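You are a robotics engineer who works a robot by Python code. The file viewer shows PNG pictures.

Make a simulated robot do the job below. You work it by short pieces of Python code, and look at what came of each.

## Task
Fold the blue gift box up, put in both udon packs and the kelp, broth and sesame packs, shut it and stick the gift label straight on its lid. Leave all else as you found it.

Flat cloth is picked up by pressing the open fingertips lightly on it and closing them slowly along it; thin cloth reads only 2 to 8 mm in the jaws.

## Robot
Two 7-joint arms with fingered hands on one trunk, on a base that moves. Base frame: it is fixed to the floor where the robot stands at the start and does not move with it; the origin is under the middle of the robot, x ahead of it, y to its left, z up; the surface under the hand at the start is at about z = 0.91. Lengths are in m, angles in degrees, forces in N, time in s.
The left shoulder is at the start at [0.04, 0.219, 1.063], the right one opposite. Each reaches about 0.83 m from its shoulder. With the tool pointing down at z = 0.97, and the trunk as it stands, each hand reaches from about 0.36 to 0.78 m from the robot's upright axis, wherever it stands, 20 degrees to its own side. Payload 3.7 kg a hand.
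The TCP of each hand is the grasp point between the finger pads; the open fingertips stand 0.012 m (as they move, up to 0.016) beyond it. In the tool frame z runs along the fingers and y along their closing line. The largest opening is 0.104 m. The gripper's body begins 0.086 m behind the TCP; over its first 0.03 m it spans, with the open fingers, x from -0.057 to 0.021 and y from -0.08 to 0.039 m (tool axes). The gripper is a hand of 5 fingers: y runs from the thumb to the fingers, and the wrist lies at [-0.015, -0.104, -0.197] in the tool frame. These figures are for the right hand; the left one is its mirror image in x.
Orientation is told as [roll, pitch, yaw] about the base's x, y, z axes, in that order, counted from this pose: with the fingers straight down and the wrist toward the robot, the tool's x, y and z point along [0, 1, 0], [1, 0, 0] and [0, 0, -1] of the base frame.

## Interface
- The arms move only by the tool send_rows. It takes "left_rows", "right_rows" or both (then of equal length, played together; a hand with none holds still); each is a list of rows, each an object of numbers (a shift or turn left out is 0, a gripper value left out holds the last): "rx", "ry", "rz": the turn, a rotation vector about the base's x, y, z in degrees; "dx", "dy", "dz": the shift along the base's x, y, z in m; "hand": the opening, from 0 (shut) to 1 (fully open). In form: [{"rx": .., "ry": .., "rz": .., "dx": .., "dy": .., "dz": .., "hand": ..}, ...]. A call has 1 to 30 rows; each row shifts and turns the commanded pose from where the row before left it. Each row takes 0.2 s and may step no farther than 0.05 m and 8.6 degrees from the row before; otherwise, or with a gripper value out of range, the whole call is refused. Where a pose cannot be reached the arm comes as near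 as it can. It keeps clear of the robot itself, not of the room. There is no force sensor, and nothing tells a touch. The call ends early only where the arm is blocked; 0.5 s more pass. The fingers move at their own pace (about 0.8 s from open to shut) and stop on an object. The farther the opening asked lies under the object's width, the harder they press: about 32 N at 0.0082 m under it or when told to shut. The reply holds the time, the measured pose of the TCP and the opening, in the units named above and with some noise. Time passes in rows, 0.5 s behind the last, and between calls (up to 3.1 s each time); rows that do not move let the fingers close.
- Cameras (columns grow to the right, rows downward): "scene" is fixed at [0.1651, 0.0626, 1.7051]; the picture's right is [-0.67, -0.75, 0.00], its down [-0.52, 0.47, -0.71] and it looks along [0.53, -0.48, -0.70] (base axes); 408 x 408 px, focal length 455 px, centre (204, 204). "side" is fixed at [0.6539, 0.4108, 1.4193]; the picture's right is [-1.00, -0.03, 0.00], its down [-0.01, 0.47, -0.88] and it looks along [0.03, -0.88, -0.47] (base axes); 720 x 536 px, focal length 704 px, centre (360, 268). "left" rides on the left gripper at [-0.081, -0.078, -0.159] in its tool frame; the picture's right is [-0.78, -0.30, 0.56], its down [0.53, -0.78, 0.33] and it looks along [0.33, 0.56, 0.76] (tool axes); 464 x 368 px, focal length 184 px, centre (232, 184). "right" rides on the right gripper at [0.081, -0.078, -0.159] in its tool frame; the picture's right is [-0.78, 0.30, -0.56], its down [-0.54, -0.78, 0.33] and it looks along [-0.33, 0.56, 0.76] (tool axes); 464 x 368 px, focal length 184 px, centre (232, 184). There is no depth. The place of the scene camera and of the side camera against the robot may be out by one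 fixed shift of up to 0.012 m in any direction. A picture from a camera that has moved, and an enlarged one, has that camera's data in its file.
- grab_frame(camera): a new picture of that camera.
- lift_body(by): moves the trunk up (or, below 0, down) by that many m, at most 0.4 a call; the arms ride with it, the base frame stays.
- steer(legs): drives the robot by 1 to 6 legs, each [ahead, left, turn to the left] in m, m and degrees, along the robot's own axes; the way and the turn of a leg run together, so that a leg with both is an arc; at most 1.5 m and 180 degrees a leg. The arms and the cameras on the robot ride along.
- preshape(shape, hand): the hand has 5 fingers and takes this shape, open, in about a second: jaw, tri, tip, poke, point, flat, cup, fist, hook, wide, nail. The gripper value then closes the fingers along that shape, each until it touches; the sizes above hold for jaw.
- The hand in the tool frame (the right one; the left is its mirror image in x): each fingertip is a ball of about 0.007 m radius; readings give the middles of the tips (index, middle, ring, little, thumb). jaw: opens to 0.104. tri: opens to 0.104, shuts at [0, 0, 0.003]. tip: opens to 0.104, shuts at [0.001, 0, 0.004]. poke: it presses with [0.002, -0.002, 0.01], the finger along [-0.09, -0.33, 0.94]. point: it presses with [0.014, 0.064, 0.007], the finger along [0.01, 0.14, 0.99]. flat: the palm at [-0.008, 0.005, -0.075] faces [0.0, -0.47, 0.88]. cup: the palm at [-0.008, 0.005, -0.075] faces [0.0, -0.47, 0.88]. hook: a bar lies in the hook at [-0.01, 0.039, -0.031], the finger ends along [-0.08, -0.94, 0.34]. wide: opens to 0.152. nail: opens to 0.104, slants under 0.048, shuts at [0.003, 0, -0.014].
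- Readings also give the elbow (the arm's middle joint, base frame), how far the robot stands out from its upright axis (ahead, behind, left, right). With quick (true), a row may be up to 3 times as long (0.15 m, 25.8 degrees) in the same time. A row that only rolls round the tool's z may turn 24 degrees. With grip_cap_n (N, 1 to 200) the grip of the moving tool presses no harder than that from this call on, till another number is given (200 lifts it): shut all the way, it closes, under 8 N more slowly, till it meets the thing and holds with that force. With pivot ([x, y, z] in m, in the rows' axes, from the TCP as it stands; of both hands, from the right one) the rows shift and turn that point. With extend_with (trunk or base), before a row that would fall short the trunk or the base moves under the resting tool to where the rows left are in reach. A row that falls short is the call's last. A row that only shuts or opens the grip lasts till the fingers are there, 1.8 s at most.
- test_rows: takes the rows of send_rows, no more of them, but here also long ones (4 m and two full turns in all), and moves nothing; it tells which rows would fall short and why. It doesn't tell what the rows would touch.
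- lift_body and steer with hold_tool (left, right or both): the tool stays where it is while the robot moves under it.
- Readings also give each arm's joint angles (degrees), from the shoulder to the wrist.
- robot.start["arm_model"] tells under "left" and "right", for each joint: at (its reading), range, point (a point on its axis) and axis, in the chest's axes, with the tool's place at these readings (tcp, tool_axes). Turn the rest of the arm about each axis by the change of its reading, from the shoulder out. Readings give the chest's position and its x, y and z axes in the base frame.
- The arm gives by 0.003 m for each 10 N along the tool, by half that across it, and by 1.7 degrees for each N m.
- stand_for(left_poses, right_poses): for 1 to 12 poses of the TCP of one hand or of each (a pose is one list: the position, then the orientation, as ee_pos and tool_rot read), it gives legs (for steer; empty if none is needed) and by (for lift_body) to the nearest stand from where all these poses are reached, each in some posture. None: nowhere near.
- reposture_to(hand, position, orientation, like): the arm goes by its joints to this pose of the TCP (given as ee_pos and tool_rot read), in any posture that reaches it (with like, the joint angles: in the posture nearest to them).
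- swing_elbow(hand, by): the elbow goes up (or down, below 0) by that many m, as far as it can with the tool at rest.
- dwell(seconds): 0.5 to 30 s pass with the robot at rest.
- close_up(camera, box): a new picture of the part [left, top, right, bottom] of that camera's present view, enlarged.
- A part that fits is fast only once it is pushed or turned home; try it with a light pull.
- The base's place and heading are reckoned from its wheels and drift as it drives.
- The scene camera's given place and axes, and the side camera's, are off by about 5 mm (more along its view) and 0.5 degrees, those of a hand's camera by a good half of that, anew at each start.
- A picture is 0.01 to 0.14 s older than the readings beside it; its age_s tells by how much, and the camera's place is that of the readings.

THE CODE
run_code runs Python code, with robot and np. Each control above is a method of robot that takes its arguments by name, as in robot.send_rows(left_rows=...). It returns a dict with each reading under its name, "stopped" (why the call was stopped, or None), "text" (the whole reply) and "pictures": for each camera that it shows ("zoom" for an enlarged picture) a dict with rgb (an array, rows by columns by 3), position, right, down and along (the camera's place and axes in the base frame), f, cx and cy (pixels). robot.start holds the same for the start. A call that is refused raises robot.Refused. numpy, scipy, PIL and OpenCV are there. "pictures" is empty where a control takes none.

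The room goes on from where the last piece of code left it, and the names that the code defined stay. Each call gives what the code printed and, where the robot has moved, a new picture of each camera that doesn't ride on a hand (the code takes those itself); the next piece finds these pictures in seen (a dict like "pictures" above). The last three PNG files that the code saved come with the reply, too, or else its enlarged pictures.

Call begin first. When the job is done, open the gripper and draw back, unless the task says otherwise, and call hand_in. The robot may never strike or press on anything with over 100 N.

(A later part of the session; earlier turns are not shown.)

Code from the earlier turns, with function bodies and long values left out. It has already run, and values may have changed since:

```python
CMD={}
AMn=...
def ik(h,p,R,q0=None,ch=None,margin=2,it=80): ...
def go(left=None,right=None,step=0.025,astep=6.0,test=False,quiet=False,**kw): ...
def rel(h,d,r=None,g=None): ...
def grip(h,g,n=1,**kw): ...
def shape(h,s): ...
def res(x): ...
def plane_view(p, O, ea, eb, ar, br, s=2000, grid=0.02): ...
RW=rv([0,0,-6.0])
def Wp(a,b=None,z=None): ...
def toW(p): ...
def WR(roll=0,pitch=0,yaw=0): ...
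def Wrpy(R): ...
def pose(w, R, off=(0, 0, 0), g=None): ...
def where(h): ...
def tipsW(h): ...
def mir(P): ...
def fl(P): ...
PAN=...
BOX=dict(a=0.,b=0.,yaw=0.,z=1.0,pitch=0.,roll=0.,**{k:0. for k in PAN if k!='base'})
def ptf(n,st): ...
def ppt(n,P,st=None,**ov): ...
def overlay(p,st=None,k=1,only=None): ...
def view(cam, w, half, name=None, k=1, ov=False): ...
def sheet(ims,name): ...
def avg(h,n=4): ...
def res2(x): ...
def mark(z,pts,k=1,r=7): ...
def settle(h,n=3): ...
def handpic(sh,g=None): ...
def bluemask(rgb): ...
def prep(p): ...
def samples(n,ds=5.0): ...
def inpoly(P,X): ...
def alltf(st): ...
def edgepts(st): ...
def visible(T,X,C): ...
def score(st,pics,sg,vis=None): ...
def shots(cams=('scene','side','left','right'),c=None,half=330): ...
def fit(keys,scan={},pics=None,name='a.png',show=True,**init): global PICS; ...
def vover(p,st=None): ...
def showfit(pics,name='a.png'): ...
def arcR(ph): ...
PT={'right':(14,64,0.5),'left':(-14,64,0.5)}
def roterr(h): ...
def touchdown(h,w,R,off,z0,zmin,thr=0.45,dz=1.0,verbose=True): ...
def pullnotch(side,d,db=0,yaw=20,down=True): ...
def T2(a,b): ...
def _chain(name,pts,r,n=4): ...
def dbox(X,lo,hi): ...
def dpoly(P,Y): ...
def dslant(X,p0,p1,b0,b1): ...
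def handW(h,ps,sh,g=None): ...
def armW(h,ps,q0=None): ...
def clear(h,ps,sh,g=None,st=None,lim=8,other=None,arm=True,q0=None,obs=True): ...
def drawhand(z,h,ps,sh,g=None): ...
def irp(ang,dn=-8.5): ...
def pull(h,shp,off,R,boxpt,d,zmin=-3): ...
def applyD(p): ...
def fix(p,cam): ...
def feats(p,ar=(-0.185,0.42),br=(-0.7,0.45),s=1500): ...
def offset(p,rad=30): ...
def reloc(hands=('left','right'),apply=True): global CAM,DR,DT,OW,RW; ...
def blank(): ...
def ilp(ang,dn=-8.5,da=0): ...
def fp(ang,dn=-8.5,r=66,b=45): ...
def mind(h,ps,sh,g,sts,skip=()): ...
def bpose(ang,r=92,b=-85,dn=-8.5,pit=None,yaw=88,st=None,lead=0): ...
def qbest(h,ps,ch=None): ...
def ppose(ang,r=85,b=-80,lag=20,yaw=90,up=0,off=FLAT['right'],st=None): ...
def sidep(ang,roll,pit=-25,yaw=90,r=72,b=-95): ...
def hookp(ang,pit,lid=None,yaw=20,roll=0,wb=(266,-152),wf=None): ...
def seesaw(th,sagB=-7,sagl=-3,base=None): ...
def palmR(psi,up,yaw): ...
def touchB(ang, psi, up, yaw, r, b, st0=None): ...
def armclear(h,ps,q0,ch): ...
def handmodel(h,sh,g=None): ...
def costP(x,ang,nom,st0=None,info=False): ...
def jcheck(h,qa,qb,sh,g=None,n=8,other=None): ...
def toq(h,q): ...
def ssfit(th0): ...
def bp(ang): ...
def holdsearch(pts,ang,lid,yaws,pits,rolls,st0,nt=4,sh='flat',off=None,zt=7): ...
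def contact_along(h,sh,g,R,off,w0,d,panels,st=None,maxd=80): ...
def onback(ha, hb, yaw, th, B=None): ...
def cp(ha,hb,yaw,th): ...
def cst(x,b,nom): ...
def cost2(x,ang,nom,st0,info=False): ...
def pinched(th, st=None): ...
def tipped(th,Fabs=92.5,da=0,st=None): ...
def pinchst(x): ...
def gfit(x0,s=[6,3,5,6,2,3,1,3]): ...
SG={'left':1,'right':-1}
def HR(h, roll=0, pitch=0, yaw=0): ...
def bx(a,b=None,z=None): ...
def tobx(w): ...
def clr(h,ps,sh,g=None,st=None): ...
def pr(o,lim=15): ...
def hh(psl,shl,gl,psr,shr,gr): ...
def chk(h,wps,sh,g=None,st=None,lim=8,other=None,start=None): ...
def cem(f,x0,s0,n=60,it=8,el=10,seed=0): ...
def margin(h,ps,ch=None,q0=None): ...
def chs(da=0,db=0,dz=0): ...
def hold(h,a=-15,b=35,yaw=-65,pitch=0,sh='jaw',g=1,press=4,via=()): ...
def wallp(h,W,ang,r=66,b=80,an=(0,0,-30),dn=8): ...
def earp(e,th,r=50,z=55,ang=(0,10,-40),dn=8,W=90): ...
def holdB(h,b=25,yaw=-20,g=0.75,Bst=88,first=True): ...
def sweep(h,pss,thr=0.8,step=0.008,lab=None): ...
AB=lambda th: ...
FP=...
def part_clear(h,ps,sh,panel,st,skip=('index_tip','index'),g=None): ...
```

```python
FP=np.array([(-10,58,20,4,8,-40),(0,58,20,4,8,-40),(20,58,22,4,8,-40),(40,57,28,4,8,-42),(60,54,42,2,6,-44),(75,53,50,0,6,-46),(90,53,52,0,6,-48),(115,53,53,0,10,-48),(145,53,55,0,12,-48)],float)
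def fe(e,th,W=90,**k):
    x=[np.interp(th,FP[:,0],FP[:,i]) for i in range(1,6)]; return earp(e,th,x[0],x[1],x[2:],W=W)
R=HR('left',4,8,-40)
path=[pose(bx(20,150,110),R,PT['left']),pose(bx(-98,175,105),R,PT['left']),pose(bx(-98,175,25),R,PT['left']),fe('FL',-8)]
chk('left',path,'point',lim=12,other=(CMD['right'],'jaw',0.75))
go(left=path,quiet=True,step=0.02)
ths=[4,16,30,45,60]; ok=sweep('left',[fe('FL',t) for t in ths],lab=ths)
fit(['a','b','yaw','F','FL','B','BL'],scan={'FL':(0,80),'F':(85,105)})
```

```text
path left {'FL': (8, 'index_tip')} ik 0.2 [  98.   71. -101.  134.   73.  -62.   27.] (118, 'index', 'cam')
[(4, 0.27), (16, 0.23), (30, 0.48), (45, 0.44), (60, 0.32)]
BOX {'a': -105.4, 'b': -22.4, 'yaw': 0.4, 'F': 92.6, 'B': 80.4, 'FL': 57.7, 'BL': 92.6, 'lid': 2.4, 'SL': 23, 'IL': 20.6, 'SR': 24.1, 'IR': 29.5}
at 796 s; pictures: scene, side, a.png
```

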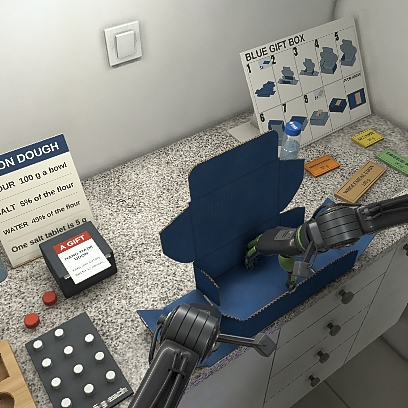

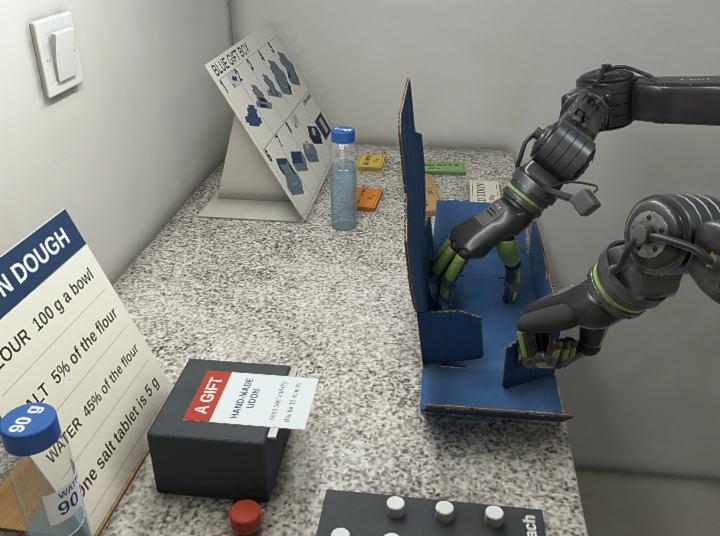

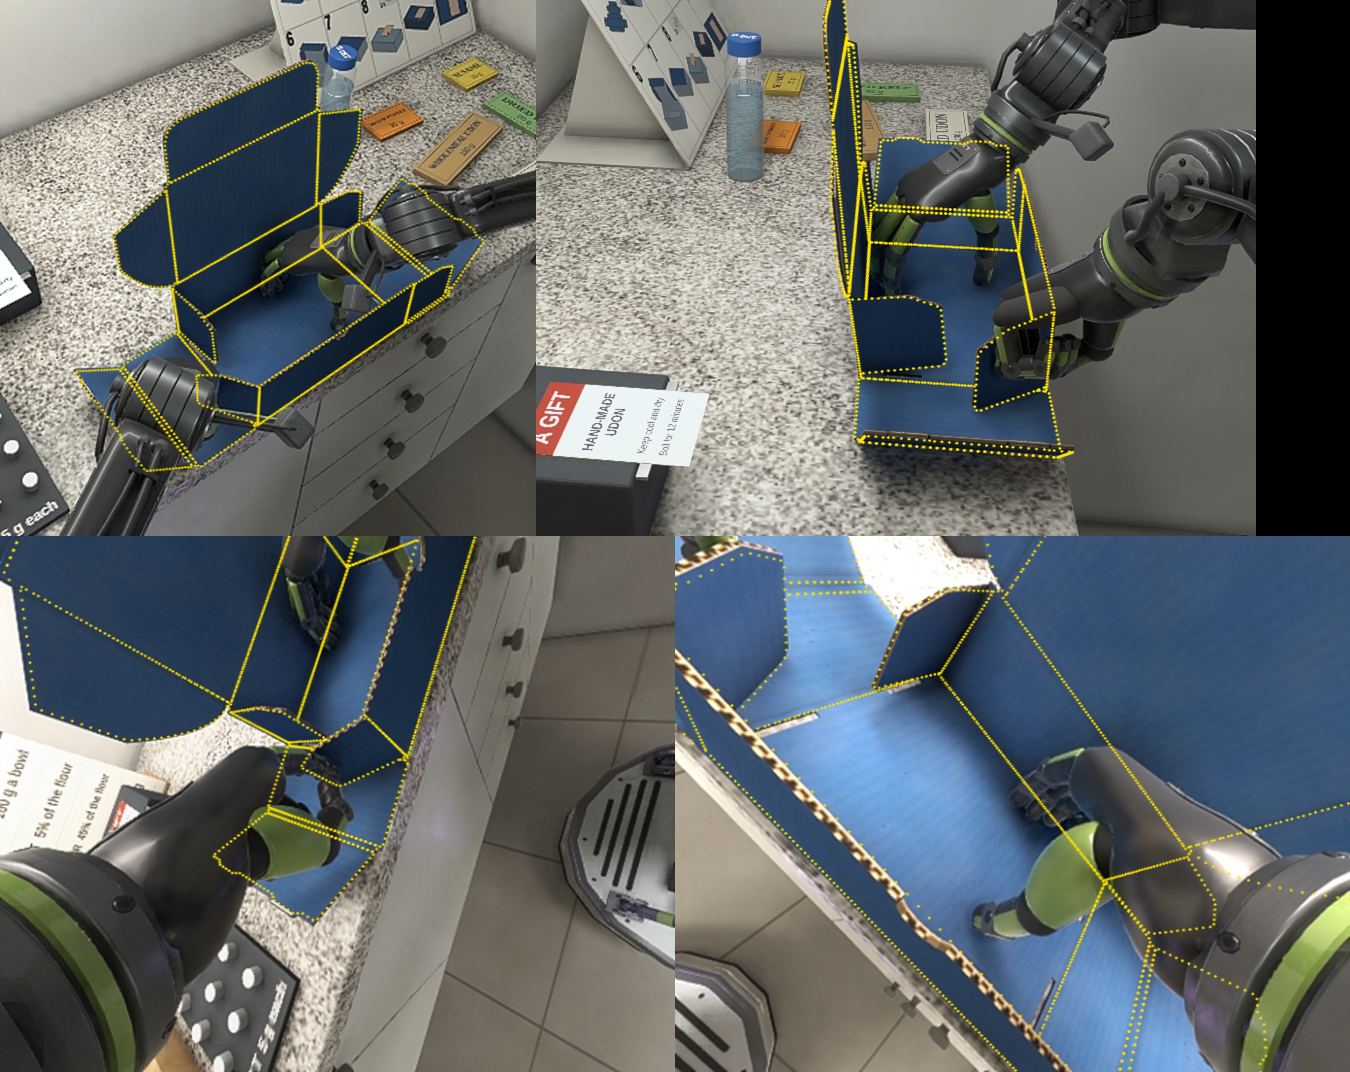

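```python
ths=[75,90,105,120,133,142]; ok=sweep('left',[fe('FL',t,W=np.interp(t,[90,142],[90,85])) for t in ths],lab=ths)
fit(['a','b','yaw','F','FL'],scan={'F':(74,92),'FL':(110,150)},FL=138,show=False)
if ok: go(left=[fe('FL',t,W=86) for t in(125,100,80,68)],step=0.008,quiet=True)
fit(['F','FL','B','BL'],scan={'F':(74,92),'FL':(70,125)},FL=92)
```

```text
[(75, 0.28), (90, 0.36), (105, 0.45), (120, 0.18), (133, 0.29), (142, 0.34)]
BOX {'a': -105.6, 'b': -22.1, 'yaw': 0.3, 'F': 84.0, 'B': 80.4, 'FL': 138.0, 'BL': 92.6, 'lid': 2.4, 'SL': 23, 'IL': 20.6, 'SR': 24.1, 'IR': 29.5}
BOX {'a': -105.6, 'b': -22.1, 'F': 84.7, 'B': 80.4, 'FL': 91.2, 'BL': 94.6, 'lid': 2.4, 'SL': 23, 'IL': 20.6, 'SR': 24.1, 'IR': 29.5}
at 804 s; pictures: scene, side, a.png
```

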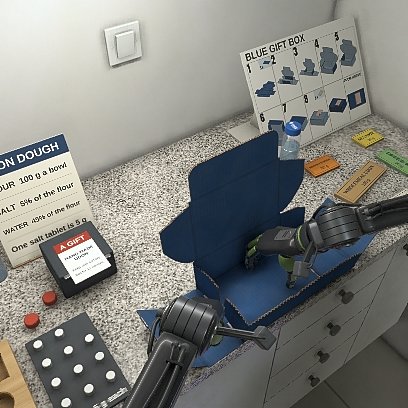

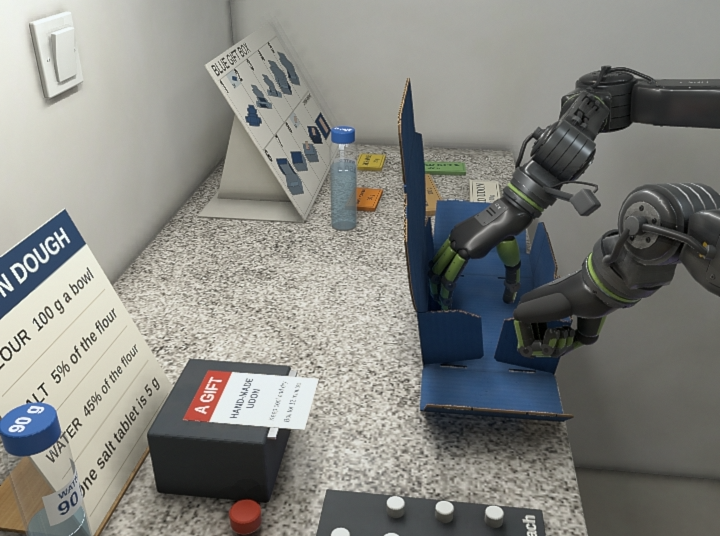

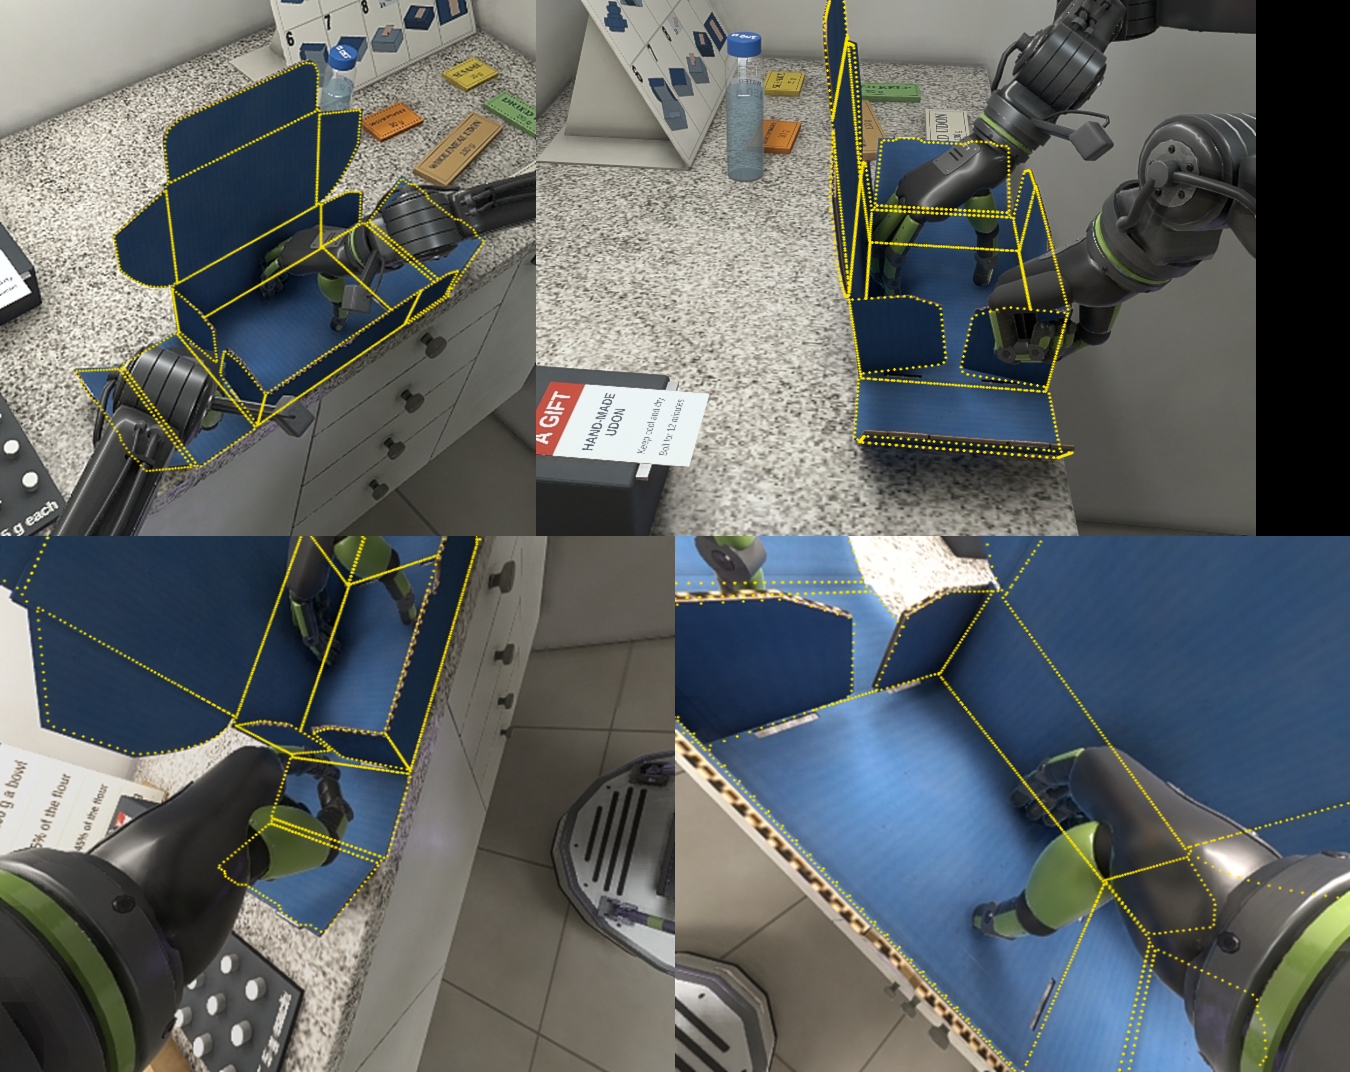

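```python
def park(h,a=-60,b=190,z=190,ang=(0,0,-45)): return pose(bx(a,b*SG[h],z),HR(h,*ang))
go(left=[rel('left',[0,0,0.06]),park('left')],quiet=True)
go(right=[rel('right',RW@np.array([-0.003,0,0.015])),rel('right',RW@np.array([-0.015,0,0.12])),park('right')],quiet=True,step=0.015)
shape('left','jaw'); shape('right','point'); grip('left',0.75,2)
fit(['a','b','yaw','F','FL','B','BL','lid'],show=False)
holdB('left',Bst=88)
fit(['a','b','yaw','F','FL','B','BL','lid'])
```

```text
BOX {'a': -104.4, 'b': -22.8, 'yaw': 0.5, 'F': 80.9, 'B': 81.4, 'FL': 92.3, 'BL': 94.7, 'lid': 1.4, 'SL': 23, 'IL': 20.6, 'SR': 24.1, 'IR': 29.5}
[ 9. 25.  9.] B little
path left {} ik 0.0 [  97.   26. -104.  107.   57.  -63.   73.] 
left W [-92.6   1.6  13.7] [  0.1  -0.3 -19.6] err [ 3.  -0.7  9.2] [-0.  -0.3 -0. ] q [94.8, 25.9, -104.1, 103.0, 55.4, -60.5, 70.9] w 0.0768
[[52.6, 2.7, 9.3], [58.2, 18.8, 11.4], [65.3, 33.3, 13.8], [70.5, 47.6, 27.8], [-31.7, 41.0, 10.3]]
BOX {'a': -103.7, 'b': -22.6, 'yaw': 0.7, 'F': 82.2, 'B': 81.6, 'FL': 93.2, 'BL': 94.3, 'lid': 1.5, 'SL': 23, 'IL': 20.6, 'SR': 24.1, 'IR': 29.5}
at 821 s; pictures: scene, side, a.png
```

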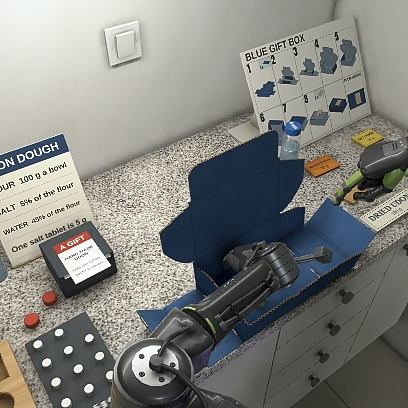

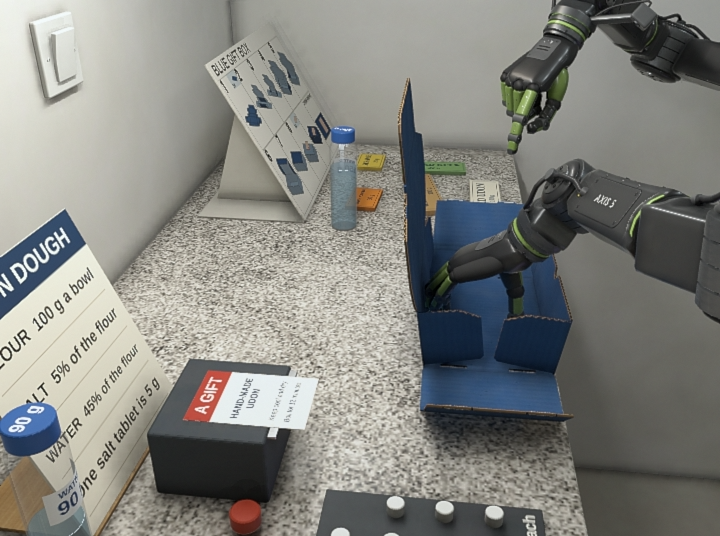

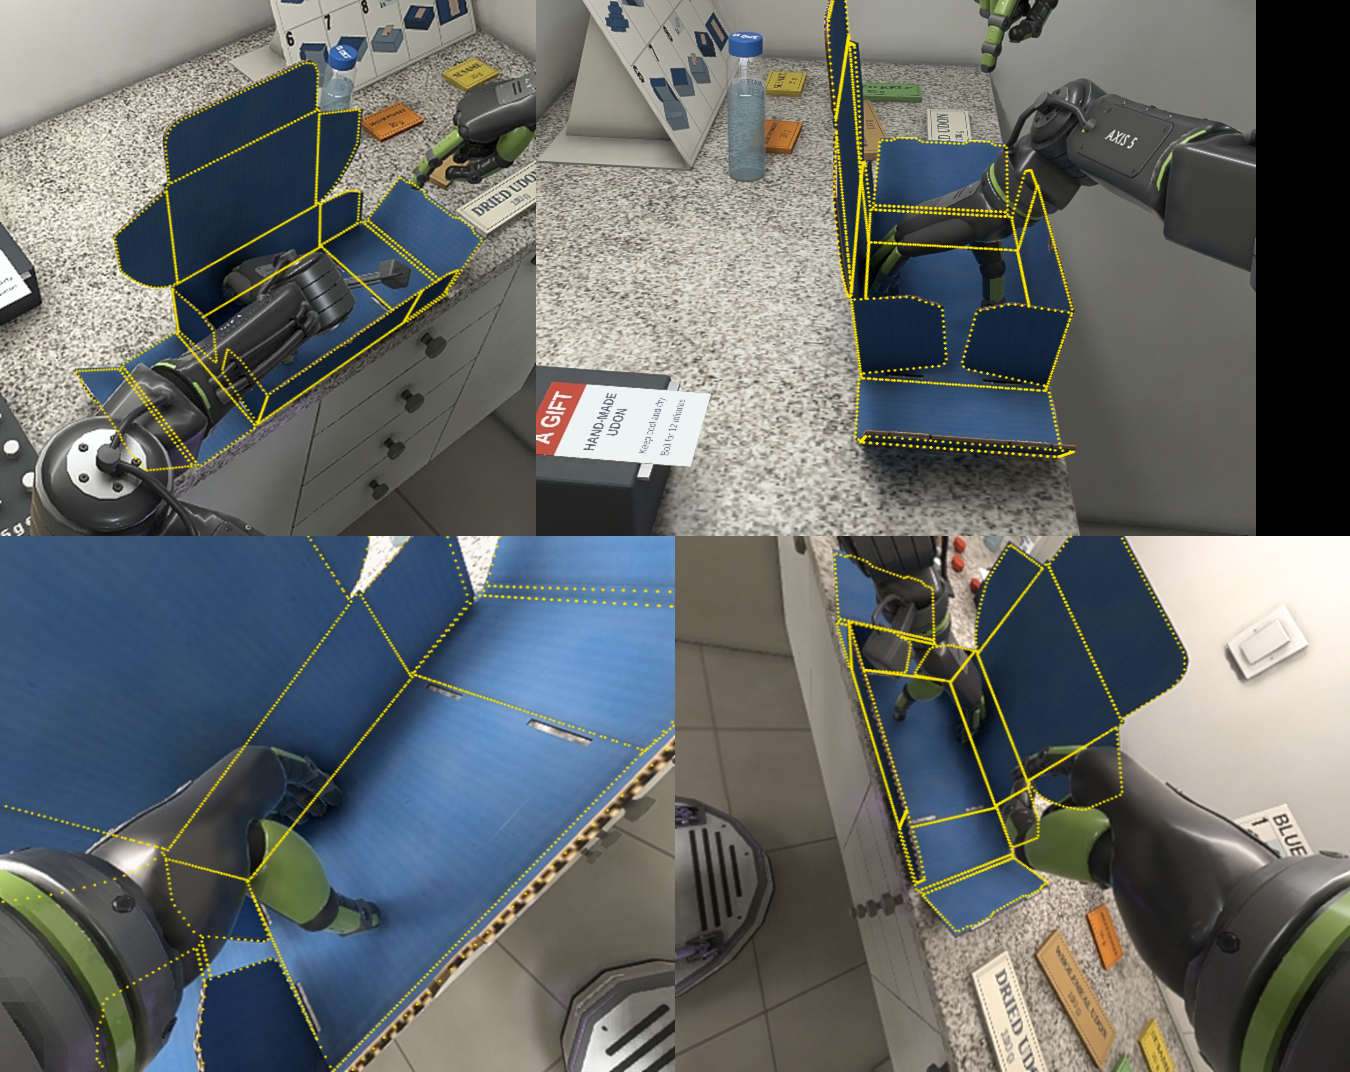

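```python
an=(0,2,-48); R=HR('right',*an); oth=(CMD['left'],'jaw',0.75)
path=[pose(bx(30,-205,110),R,PT['right']),pose(bx(55,-208,70),R,PT['right']),earp('BR',-6,90,58,an,W=81),earp('BR',-8,70,57,an,W=81),earp('BR',-10,55,55,an,W=81)]
chk('right',path,'point',other=oth,lim=15)
go(right=path,quiet=True,step=0.02)
ths=[6,18,30,45,60]
ok=sweep('right',[earp('BR',t,53,54,AB(t),W=85) for t in ths],lab=ths)
fit(['a','b','yaw','B','BR','lid'],scan={'BR':(0,80),'B':(78,94)})
```

```text
path right {'BR': (5, 'index'), 'WR': (11, 'palm'), 'IR': (15, 'thumb')} ik 0.1 [ 78.  47. -71.  79.  92. -66. -22.] (109, 'cam', 'index_tip')
[(6, 0.3), (18, 0.06), (30, 0.2), (45, 0.28), (60, 0.43)]
BOX {'a': -104.0, 'b': -22.3, 'yaw': 0.5, 'F': 82.2, 'B': 84.1, 'FL': 93.2, 'BL': 94.3, 'BR': 61.7, 'lid': 0.8, 'SL': 23, 'IL': 20.6, 'SR': 24.1, 'IR': 29.5}
at 830 s; pictures: scene, side, a.png
```

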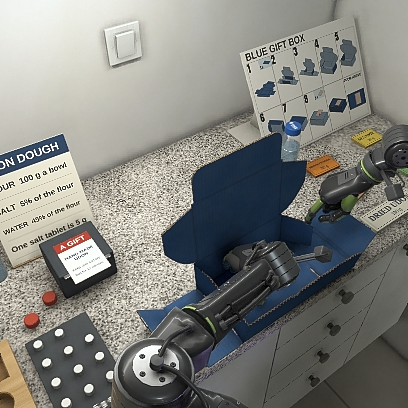

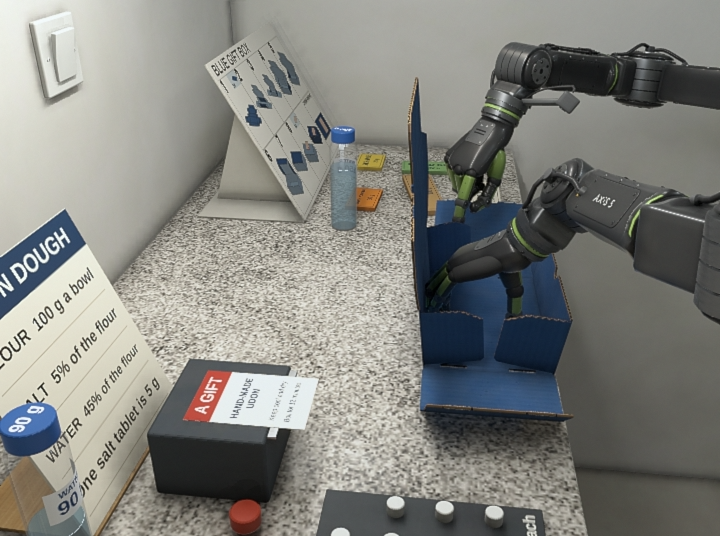

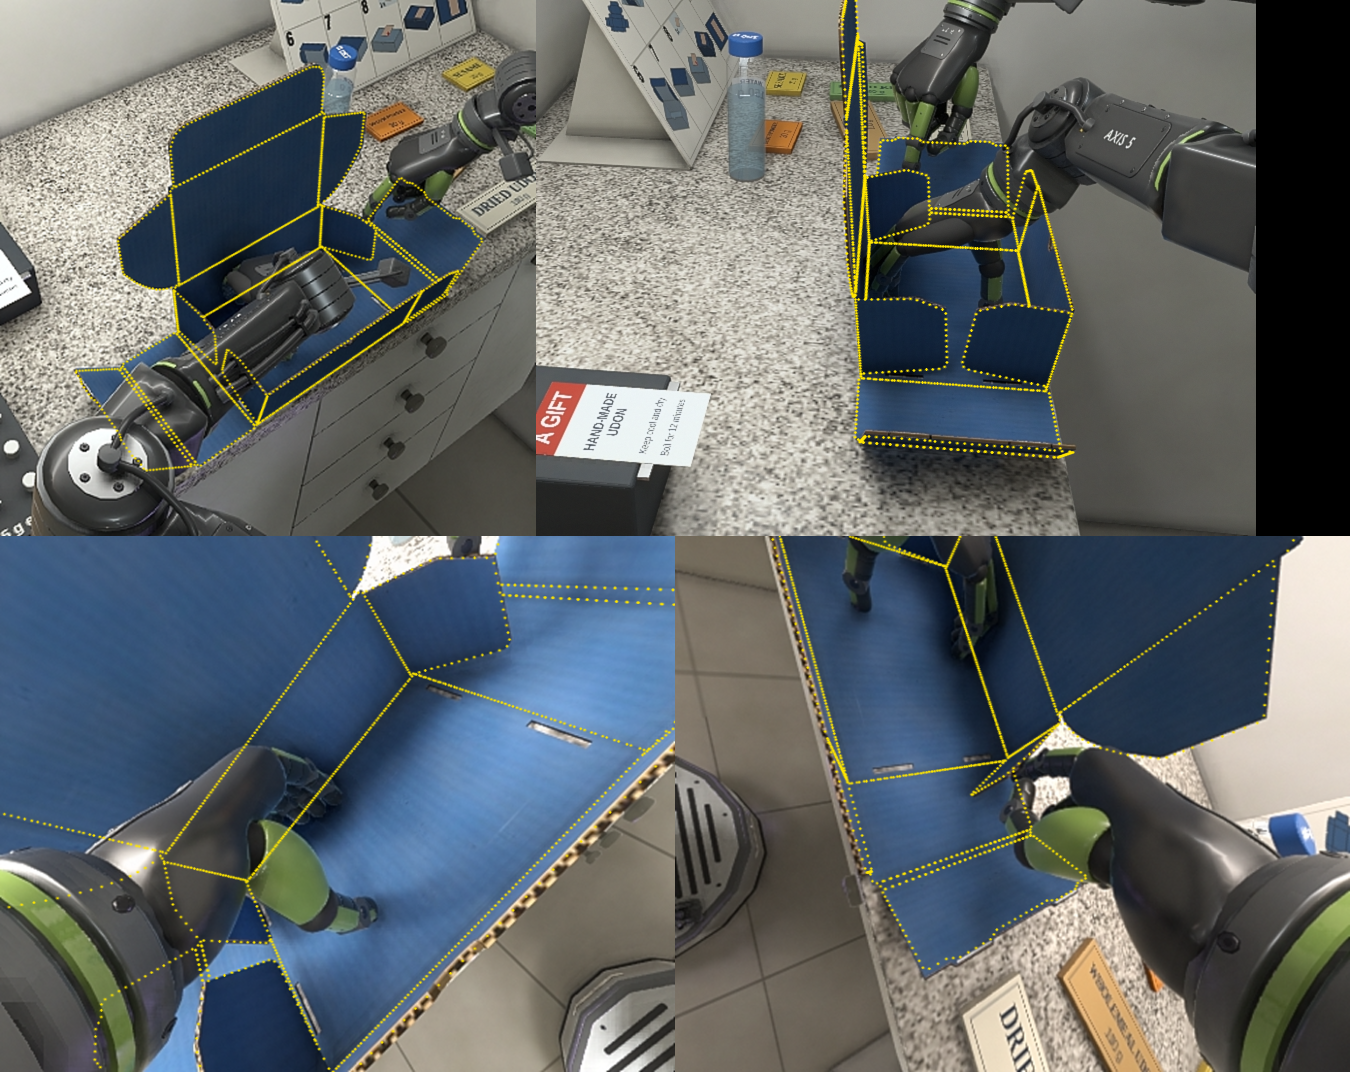

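```python
ZB=lambda t:np.interp(t,[60,90,141],[54,42,38])
ths=[75,90,105,120,132,141]
for t in ths:
    ps=earp('BR',t,55,ZB(t),AB(t),W=83); print(t,pr(clr('right',ps,'point',st=dict(BR=t,B=83)),10),np.round(part_clear('right',ps,'point','BR',dict(BR=t,B=83))),hh(*oth,ps,'point',None))
ok=sweep('right',[earp('BR',t,55,ZB(t),AB(t),W=83) for t in ths],lab=ths)
fit(['B','BR'],scan={'B':(72,92),'BR':(110,150)},BR=138,show=False)
if ok: go(right=[earp('BR',t,55,ZB(t),AB(t),W=82) for t in(125,100,80,68)],step=0.008,quiet=True)
fit(['a','b','yaw','B','BR','lid'],scan={'B':(72,92),'BR':(70,125)},BR=92)
```

```text
75 {'BR': (0, 'index_tip')} [19. -0.] (110, 'cam', 'cam')
90 {'BR': (0, 'index_tip')} [20.  0.] (89, 'cam', 'cam')
105 {'BR': (0, 'index_tip')} [23.  0.] (71, 'cam', 'cam')
120 {'BR': (0, 'index_tip')} [26.  0.] (53, 'cam', 'cam')
132 {'BR': (0, 'index_tip')} [28.  0.] (41, 'cam', 'cam')
141 {'BR': (0, 'index_tip')} [30.  0.] (34, 'cam', 'cam')
[(75, 0.4), (90, 0.15), (105, 0.41), (120, 0.3), (132, 0.26), (141, 0.0)]
BOX {'a': -104.0, 'b': -22.3, 'F': 82.2, 'B': 81.6, 'FL': 93.2, 'BL': 94.3, 'BR': 138.1, 'SL': 23, 'IL': 20.6, 'SR': 24.1, 'IR': 29.5}
BOX {'a': -103.9, 'b': -22.0, 'yaw': 0.6, 'F': 82.2, 'B': 81.6, 'FL': 93.2, 'BL': 94.3, 'BR': 91.7, 'lid': 0.6, 'SL': 23, 'IL': 20.6, 'SR': 24.1, 'IR': 29.5}
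at 838 s; pictures: scene, side, a.png
```

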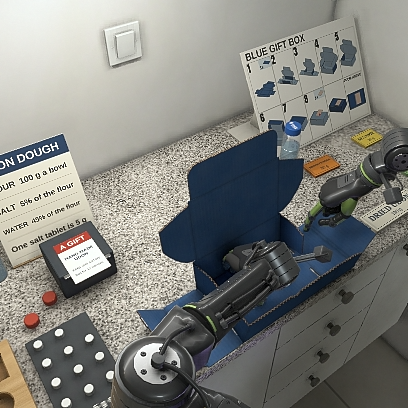

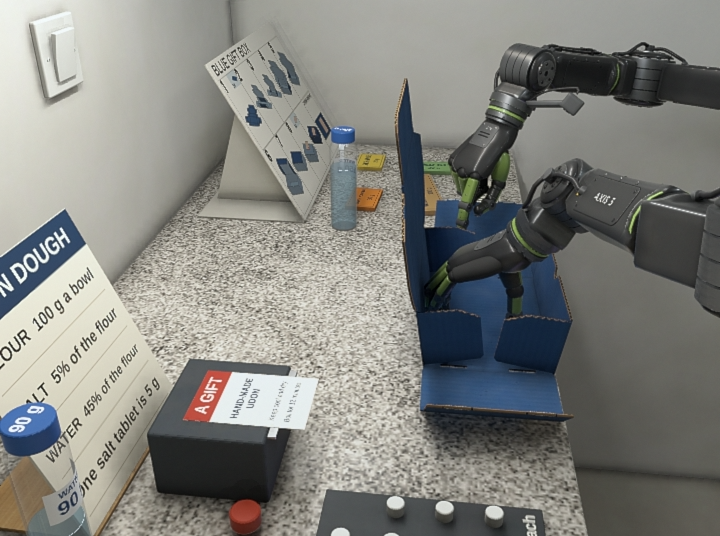

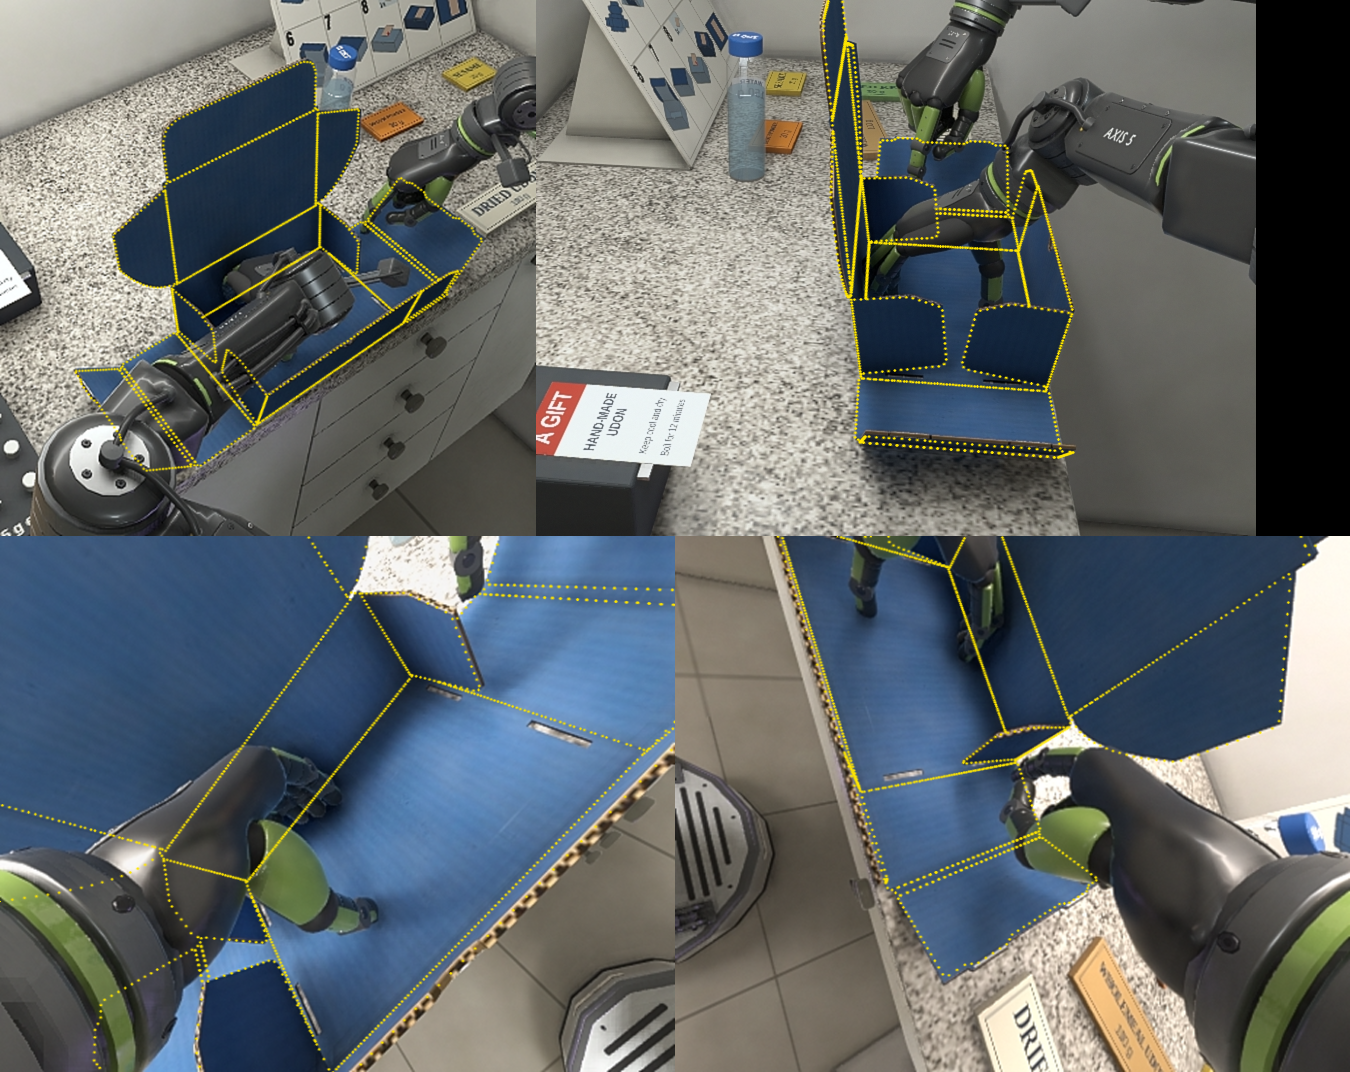

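```python
R=HR('right',4,8,-40)
path=[pose(bx(20,-160,110),R,PT['right']),pose(bx(-103,-175,105),R,PT['right']),pose(bx(-101,-175,25),R,PT['right']),fe('FR',-8,W=83)]
chk('right',path,'point',lim=12,other=oth)
for t in(0,30,60,90,120,142):
    ps=fe('FR',t,W=87); print(t,pr(clr('right',ps,'point',st=dict(FR=t,F=87)),10),hh(*oth,ps,'point',None),round(margin('right',ps)[0]))
go(right=path,quiet=True,step=0.02)
ths=[4,16,30,45,60,75,90]; ok=sweep('right',[fe('FR',t,W=88) for t in ths],lab=ths)
fit(['a','b','yaw','F','FR'],scan={'FR':(50,100),'F':(80,95)})
```

```text
path right {'FR': (6, 'index')} ik 0.2 [ 75.  74. -76. 131.  75. -65.  17.] (120, 'cam', 'index')
0 {'FR': (-1, 'index'), 'IR': (6, 'little')} (140, 'cam', 'palm') 15
30 {'FR': (0, 'index'), 'IR': (8, 'little')} (136, 'cam', 'palm') 21
60 {'FR': (0, 'index_tip')} (122, 'cam', 'palm') 26
90 {'FR': (0, 'index_tip')} (104, 'cam', 'palm') 31
120 {'FR': (0, 'index_tip')} (77, 'cam', 'palm') 32
142 {'FR': (0, 'index_tip')} (56, 'cam', 'palm') 31
[(4, 0.26), (16, 0.17), (30, 0.15), (45, 0.16), (60, 0.29), (75, 0.29), (90, 0.23)]
BOX {'a': -104.9, 'b': -22.2, 'yaw': 0.6, 'F': 91.0, 'B': 81.6, 'FL': 93.2, 'FR': 91.6, 'BL': 94.3, 'BR': 91.7, 'SL': 23, 'IL': 20.6, 'SR': 24.1, 'IR': 29.5}
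at 848 s; pictures: scene, side, a.png
```

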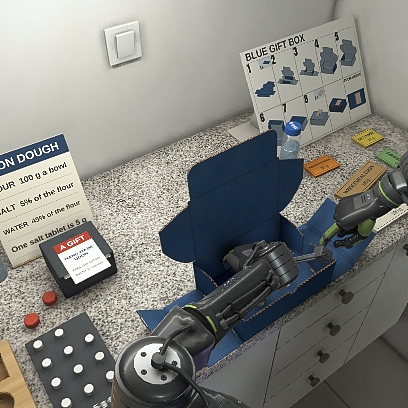

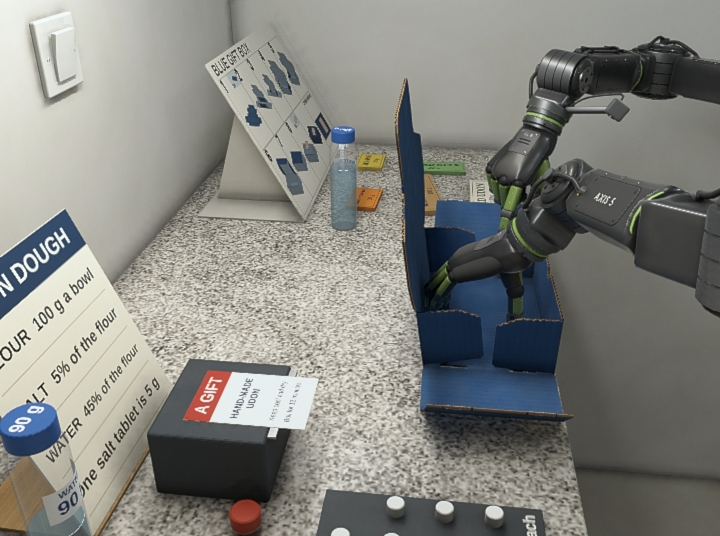

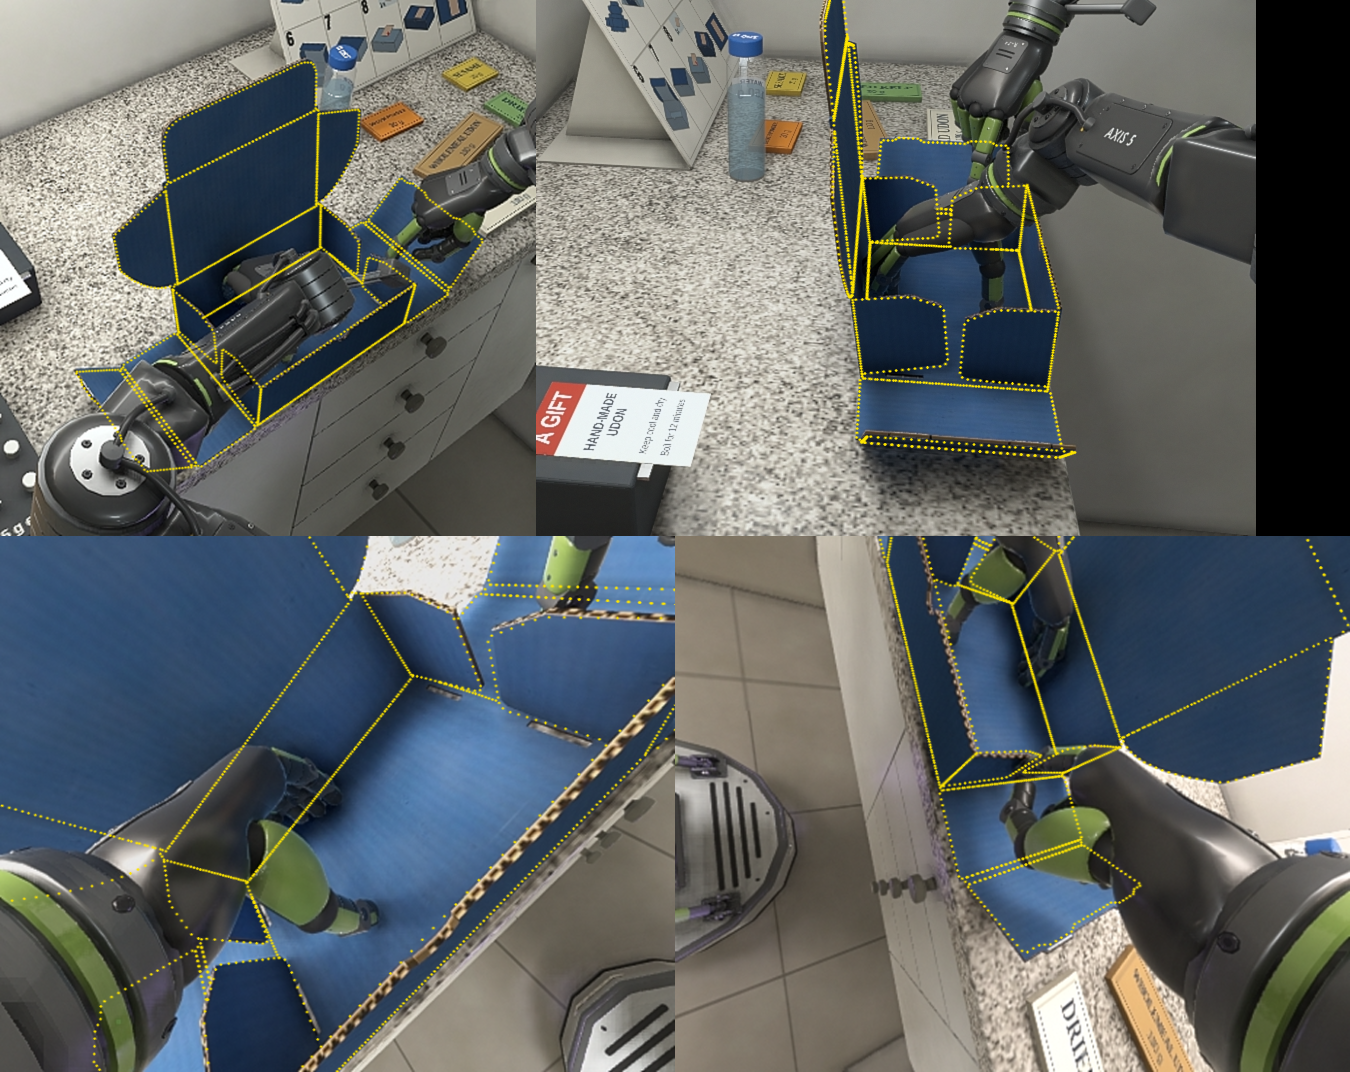

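```python
ths=[105,120,133,142]; ok=sweep('right',[fe('FR',t,W=np.interp(t,[90,142],[90,85])) for t in ths],lab=ths)
fit(['F','FR'],scan={'F':(74,92),'FR':(110,150)},FR=138,show=False)
if ok: go(right=[fe('FR',t,W=86) for t in(125,100,80,68)],step=0.008,quiet=True)
fit(['F','FR','FL'],scan={'F':(74,92),'FR':(70,125)},FR=92,show=False)
R=HR('right',4,8,-42)
path=[pose(bx(-40,-150,105),R,PT['right']),pose(bx(-104,-100,105),R,PT['right']),pose(bx(-104,-100,62),R,PT['right'])]
chk('right',path,'point',lim=12,other=oth); go(right=path,quiet=True,step=0.02)
sweep('right',[wallp('right','F',a,r=62,b=100,an=(4,8,-42),dn=-8) for a in(84,88,91)],step=0.004)
fit(['F'],scan={'F':(74,96)},show=False)
go(right=pose(bx(-104,-100,62),R,PT['right']),quiet=True,step=0.005)
fit(['a','b','yaw','F','FR','FL','B','BL','BR'],scan={'F':(74,96)})
```

```text
[(105, 0.15), (120, 0.27), (133, 0.32), (142, 0.42)]
BOX {'a': -104.9, 'b': -22.2, 'F': 83.6, 'B': 81.6, 'FL': 93.2, 'FR': 140.1, 'BL': 94.3, 'BR': 91.7, 'SL': 23, 'IL': 20.6, 'SR': 24.1, 'IR': 29.5}
BOX {'a': -104.9, 'b': -22.2, 'F': 83.2, 'B': 81.6, 'FL': 93.1, 'FR': 95.6, 'BL': 94.3, 'BR': 91.7, 'SL': 23, 'IL': 20.6, 'SR': 24.1, 'IR': 29.5}
path right {'F': (11, 'index')} ik 0.1 [ 87.  61. -78. 134.  78. -74.  30.] (49, 'cam', 'index')
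[(0, 0.17), (1, 0.28), (2, 0.16)]
BOX {'a': -104.9, 'b': -22.2, 'F': 89.4, 'B': 81.6, 'FL': 93.1, 'FR': 95.6, 'BL': 94.3, 'BR': 91.7, 'SL': 23, 'IL': 20.6, 'SR': 24.1, 'IR': 29.5}
BOX {'a': -104.8, 'b': -22.4, 'yaw': 0.6, 'F': 90.2, 'B': 81.3, 'FL': 93.2, 'FR': 95.7, 'BL': 94.5, 'BR': 91.8, 'SL': 23, 'IL': 20.6, 'SR': 24.1, 'IR': 29.5}
at 860 s; pictures: scene, side, a.png
```

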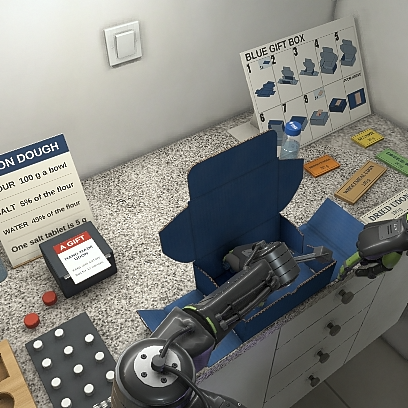

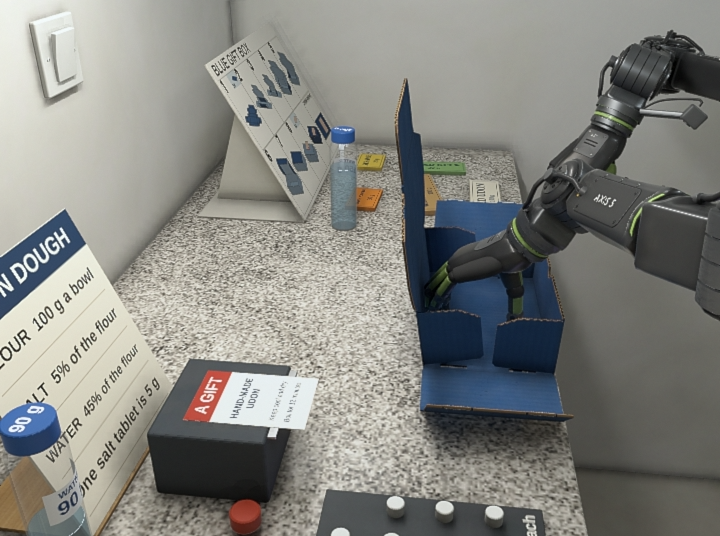

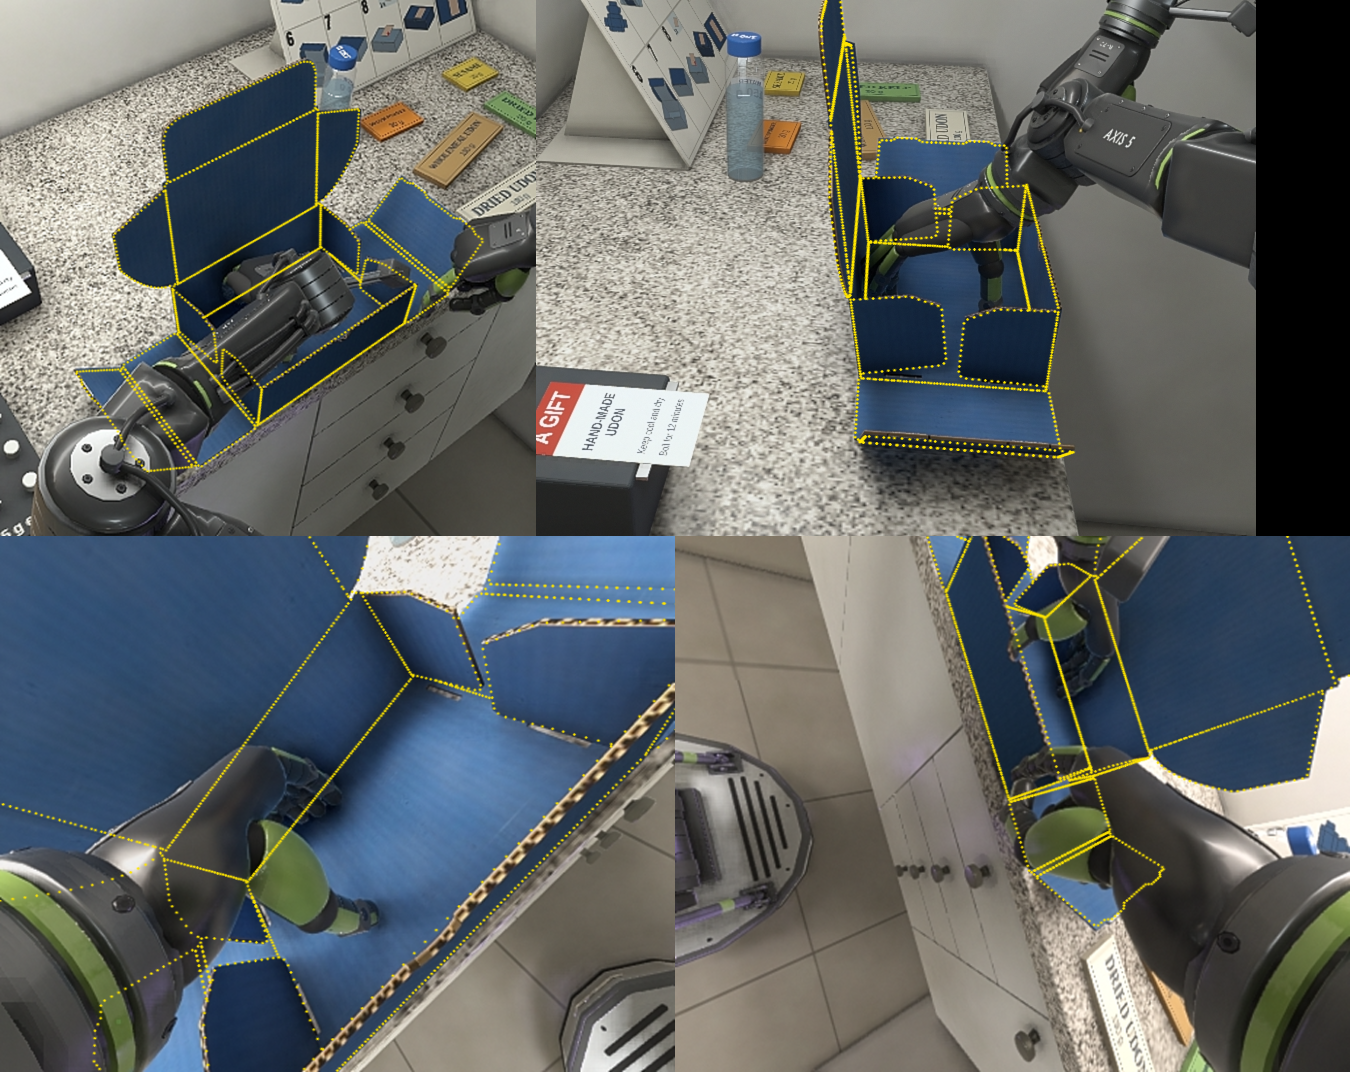

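```python
go(left=rel('left',RW@np.array([-0.004,0,0.018])),quiet=True,step=0.008)
def hold2(h,a=-5,b=50,yaw=-50,g=0.75,first=True,z=1.5):
    R=HR(h,0,0,yaw); w=bx(a,b*SG[h],0)
    path=([pose(w+[0,0,130],R,(0,0,3),g)] if first else [])+[pose(w+[0,0,22],R,(0,0,3),g)]; chk(h,path,'jaw',g,lim=6)
    go(**{h:path},quiet=True,step=0.015); go(**{h:pose(w+[0,0,z],R,(0,0,3))},quiet=True,step=0.005); where(h); print(np.round(tobx(tipsW(h)),1).tolist())
hold2('left',first=False)
oth=(CMD['left'],'jaw',0.75); R=HR('right',0,12,-45)
path=[pose(bx(-104,-100,110),R,PT['right']),pose(bx(-50,-75,110),R,PT['right']),pose(bx(-50,-75,66),R,PT['right']),wallp('right','F',88,r=65,b=75,an=(0,12,-45))]
chk('right',path,'point',lim=8,other=oth); print(part_clear('right',path[-1],'point','F',dict(F=88)))
go(right=path[:3],quiet=True,step=0.02); go(right=path[3],quiet=True,step=0.004); go(right=[path[2],path[1],park('right',-30,230,170,(0,-30,-75))],quiet=True)
shape('right','jaw'); grip('right',0,3)
fit(['a','b','yaw','F','FR','FL','B','BL','BR','IR','R'],scan={'F':(80,96)})
```

```text
path left {} ik 0.0 [  98.   36. -105.  103.   79.  -43.   26.] 
left W [-109.    26.    13.8] [  0.1  -0.4 -49.4] err [ 1.4 -1.5  9.3] [-0.3 -0.3  0. ] q [95.3, 35.3, -105.5, 102.8, 75.1, -42.0, 26.7] w 0.0792
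[[20.9, 9.3, 9.6], [33.3, 20.9, 11.6], [47.4, 30.3, 14.4], [59.5, 39.2, 28.5], [-34.0, 84.1, 10.4]]
path right {'F': (-3, 'index')} ik 0.2 [ 86.  52. -78. 121.  83. -76.  24.] (93, 'palm', 'index')
(np.float64(17.194240959420082), np.float64(0.10274112716003891))
BOX {'a': -105.0, 'b': -22.5, 'yaw': 0.5, 'F': 83.6, 'B': 81.1, 'FL': 94.6, 'FR': 96.4, 'BL': 94.1, 'BR': 91.2, 'SL': 23, 'IL': 20.6, 'R': -1.2, 'SR': 24.1, 'IR': 28.5}
at 876 s; pictures: scene, side, a.png
```

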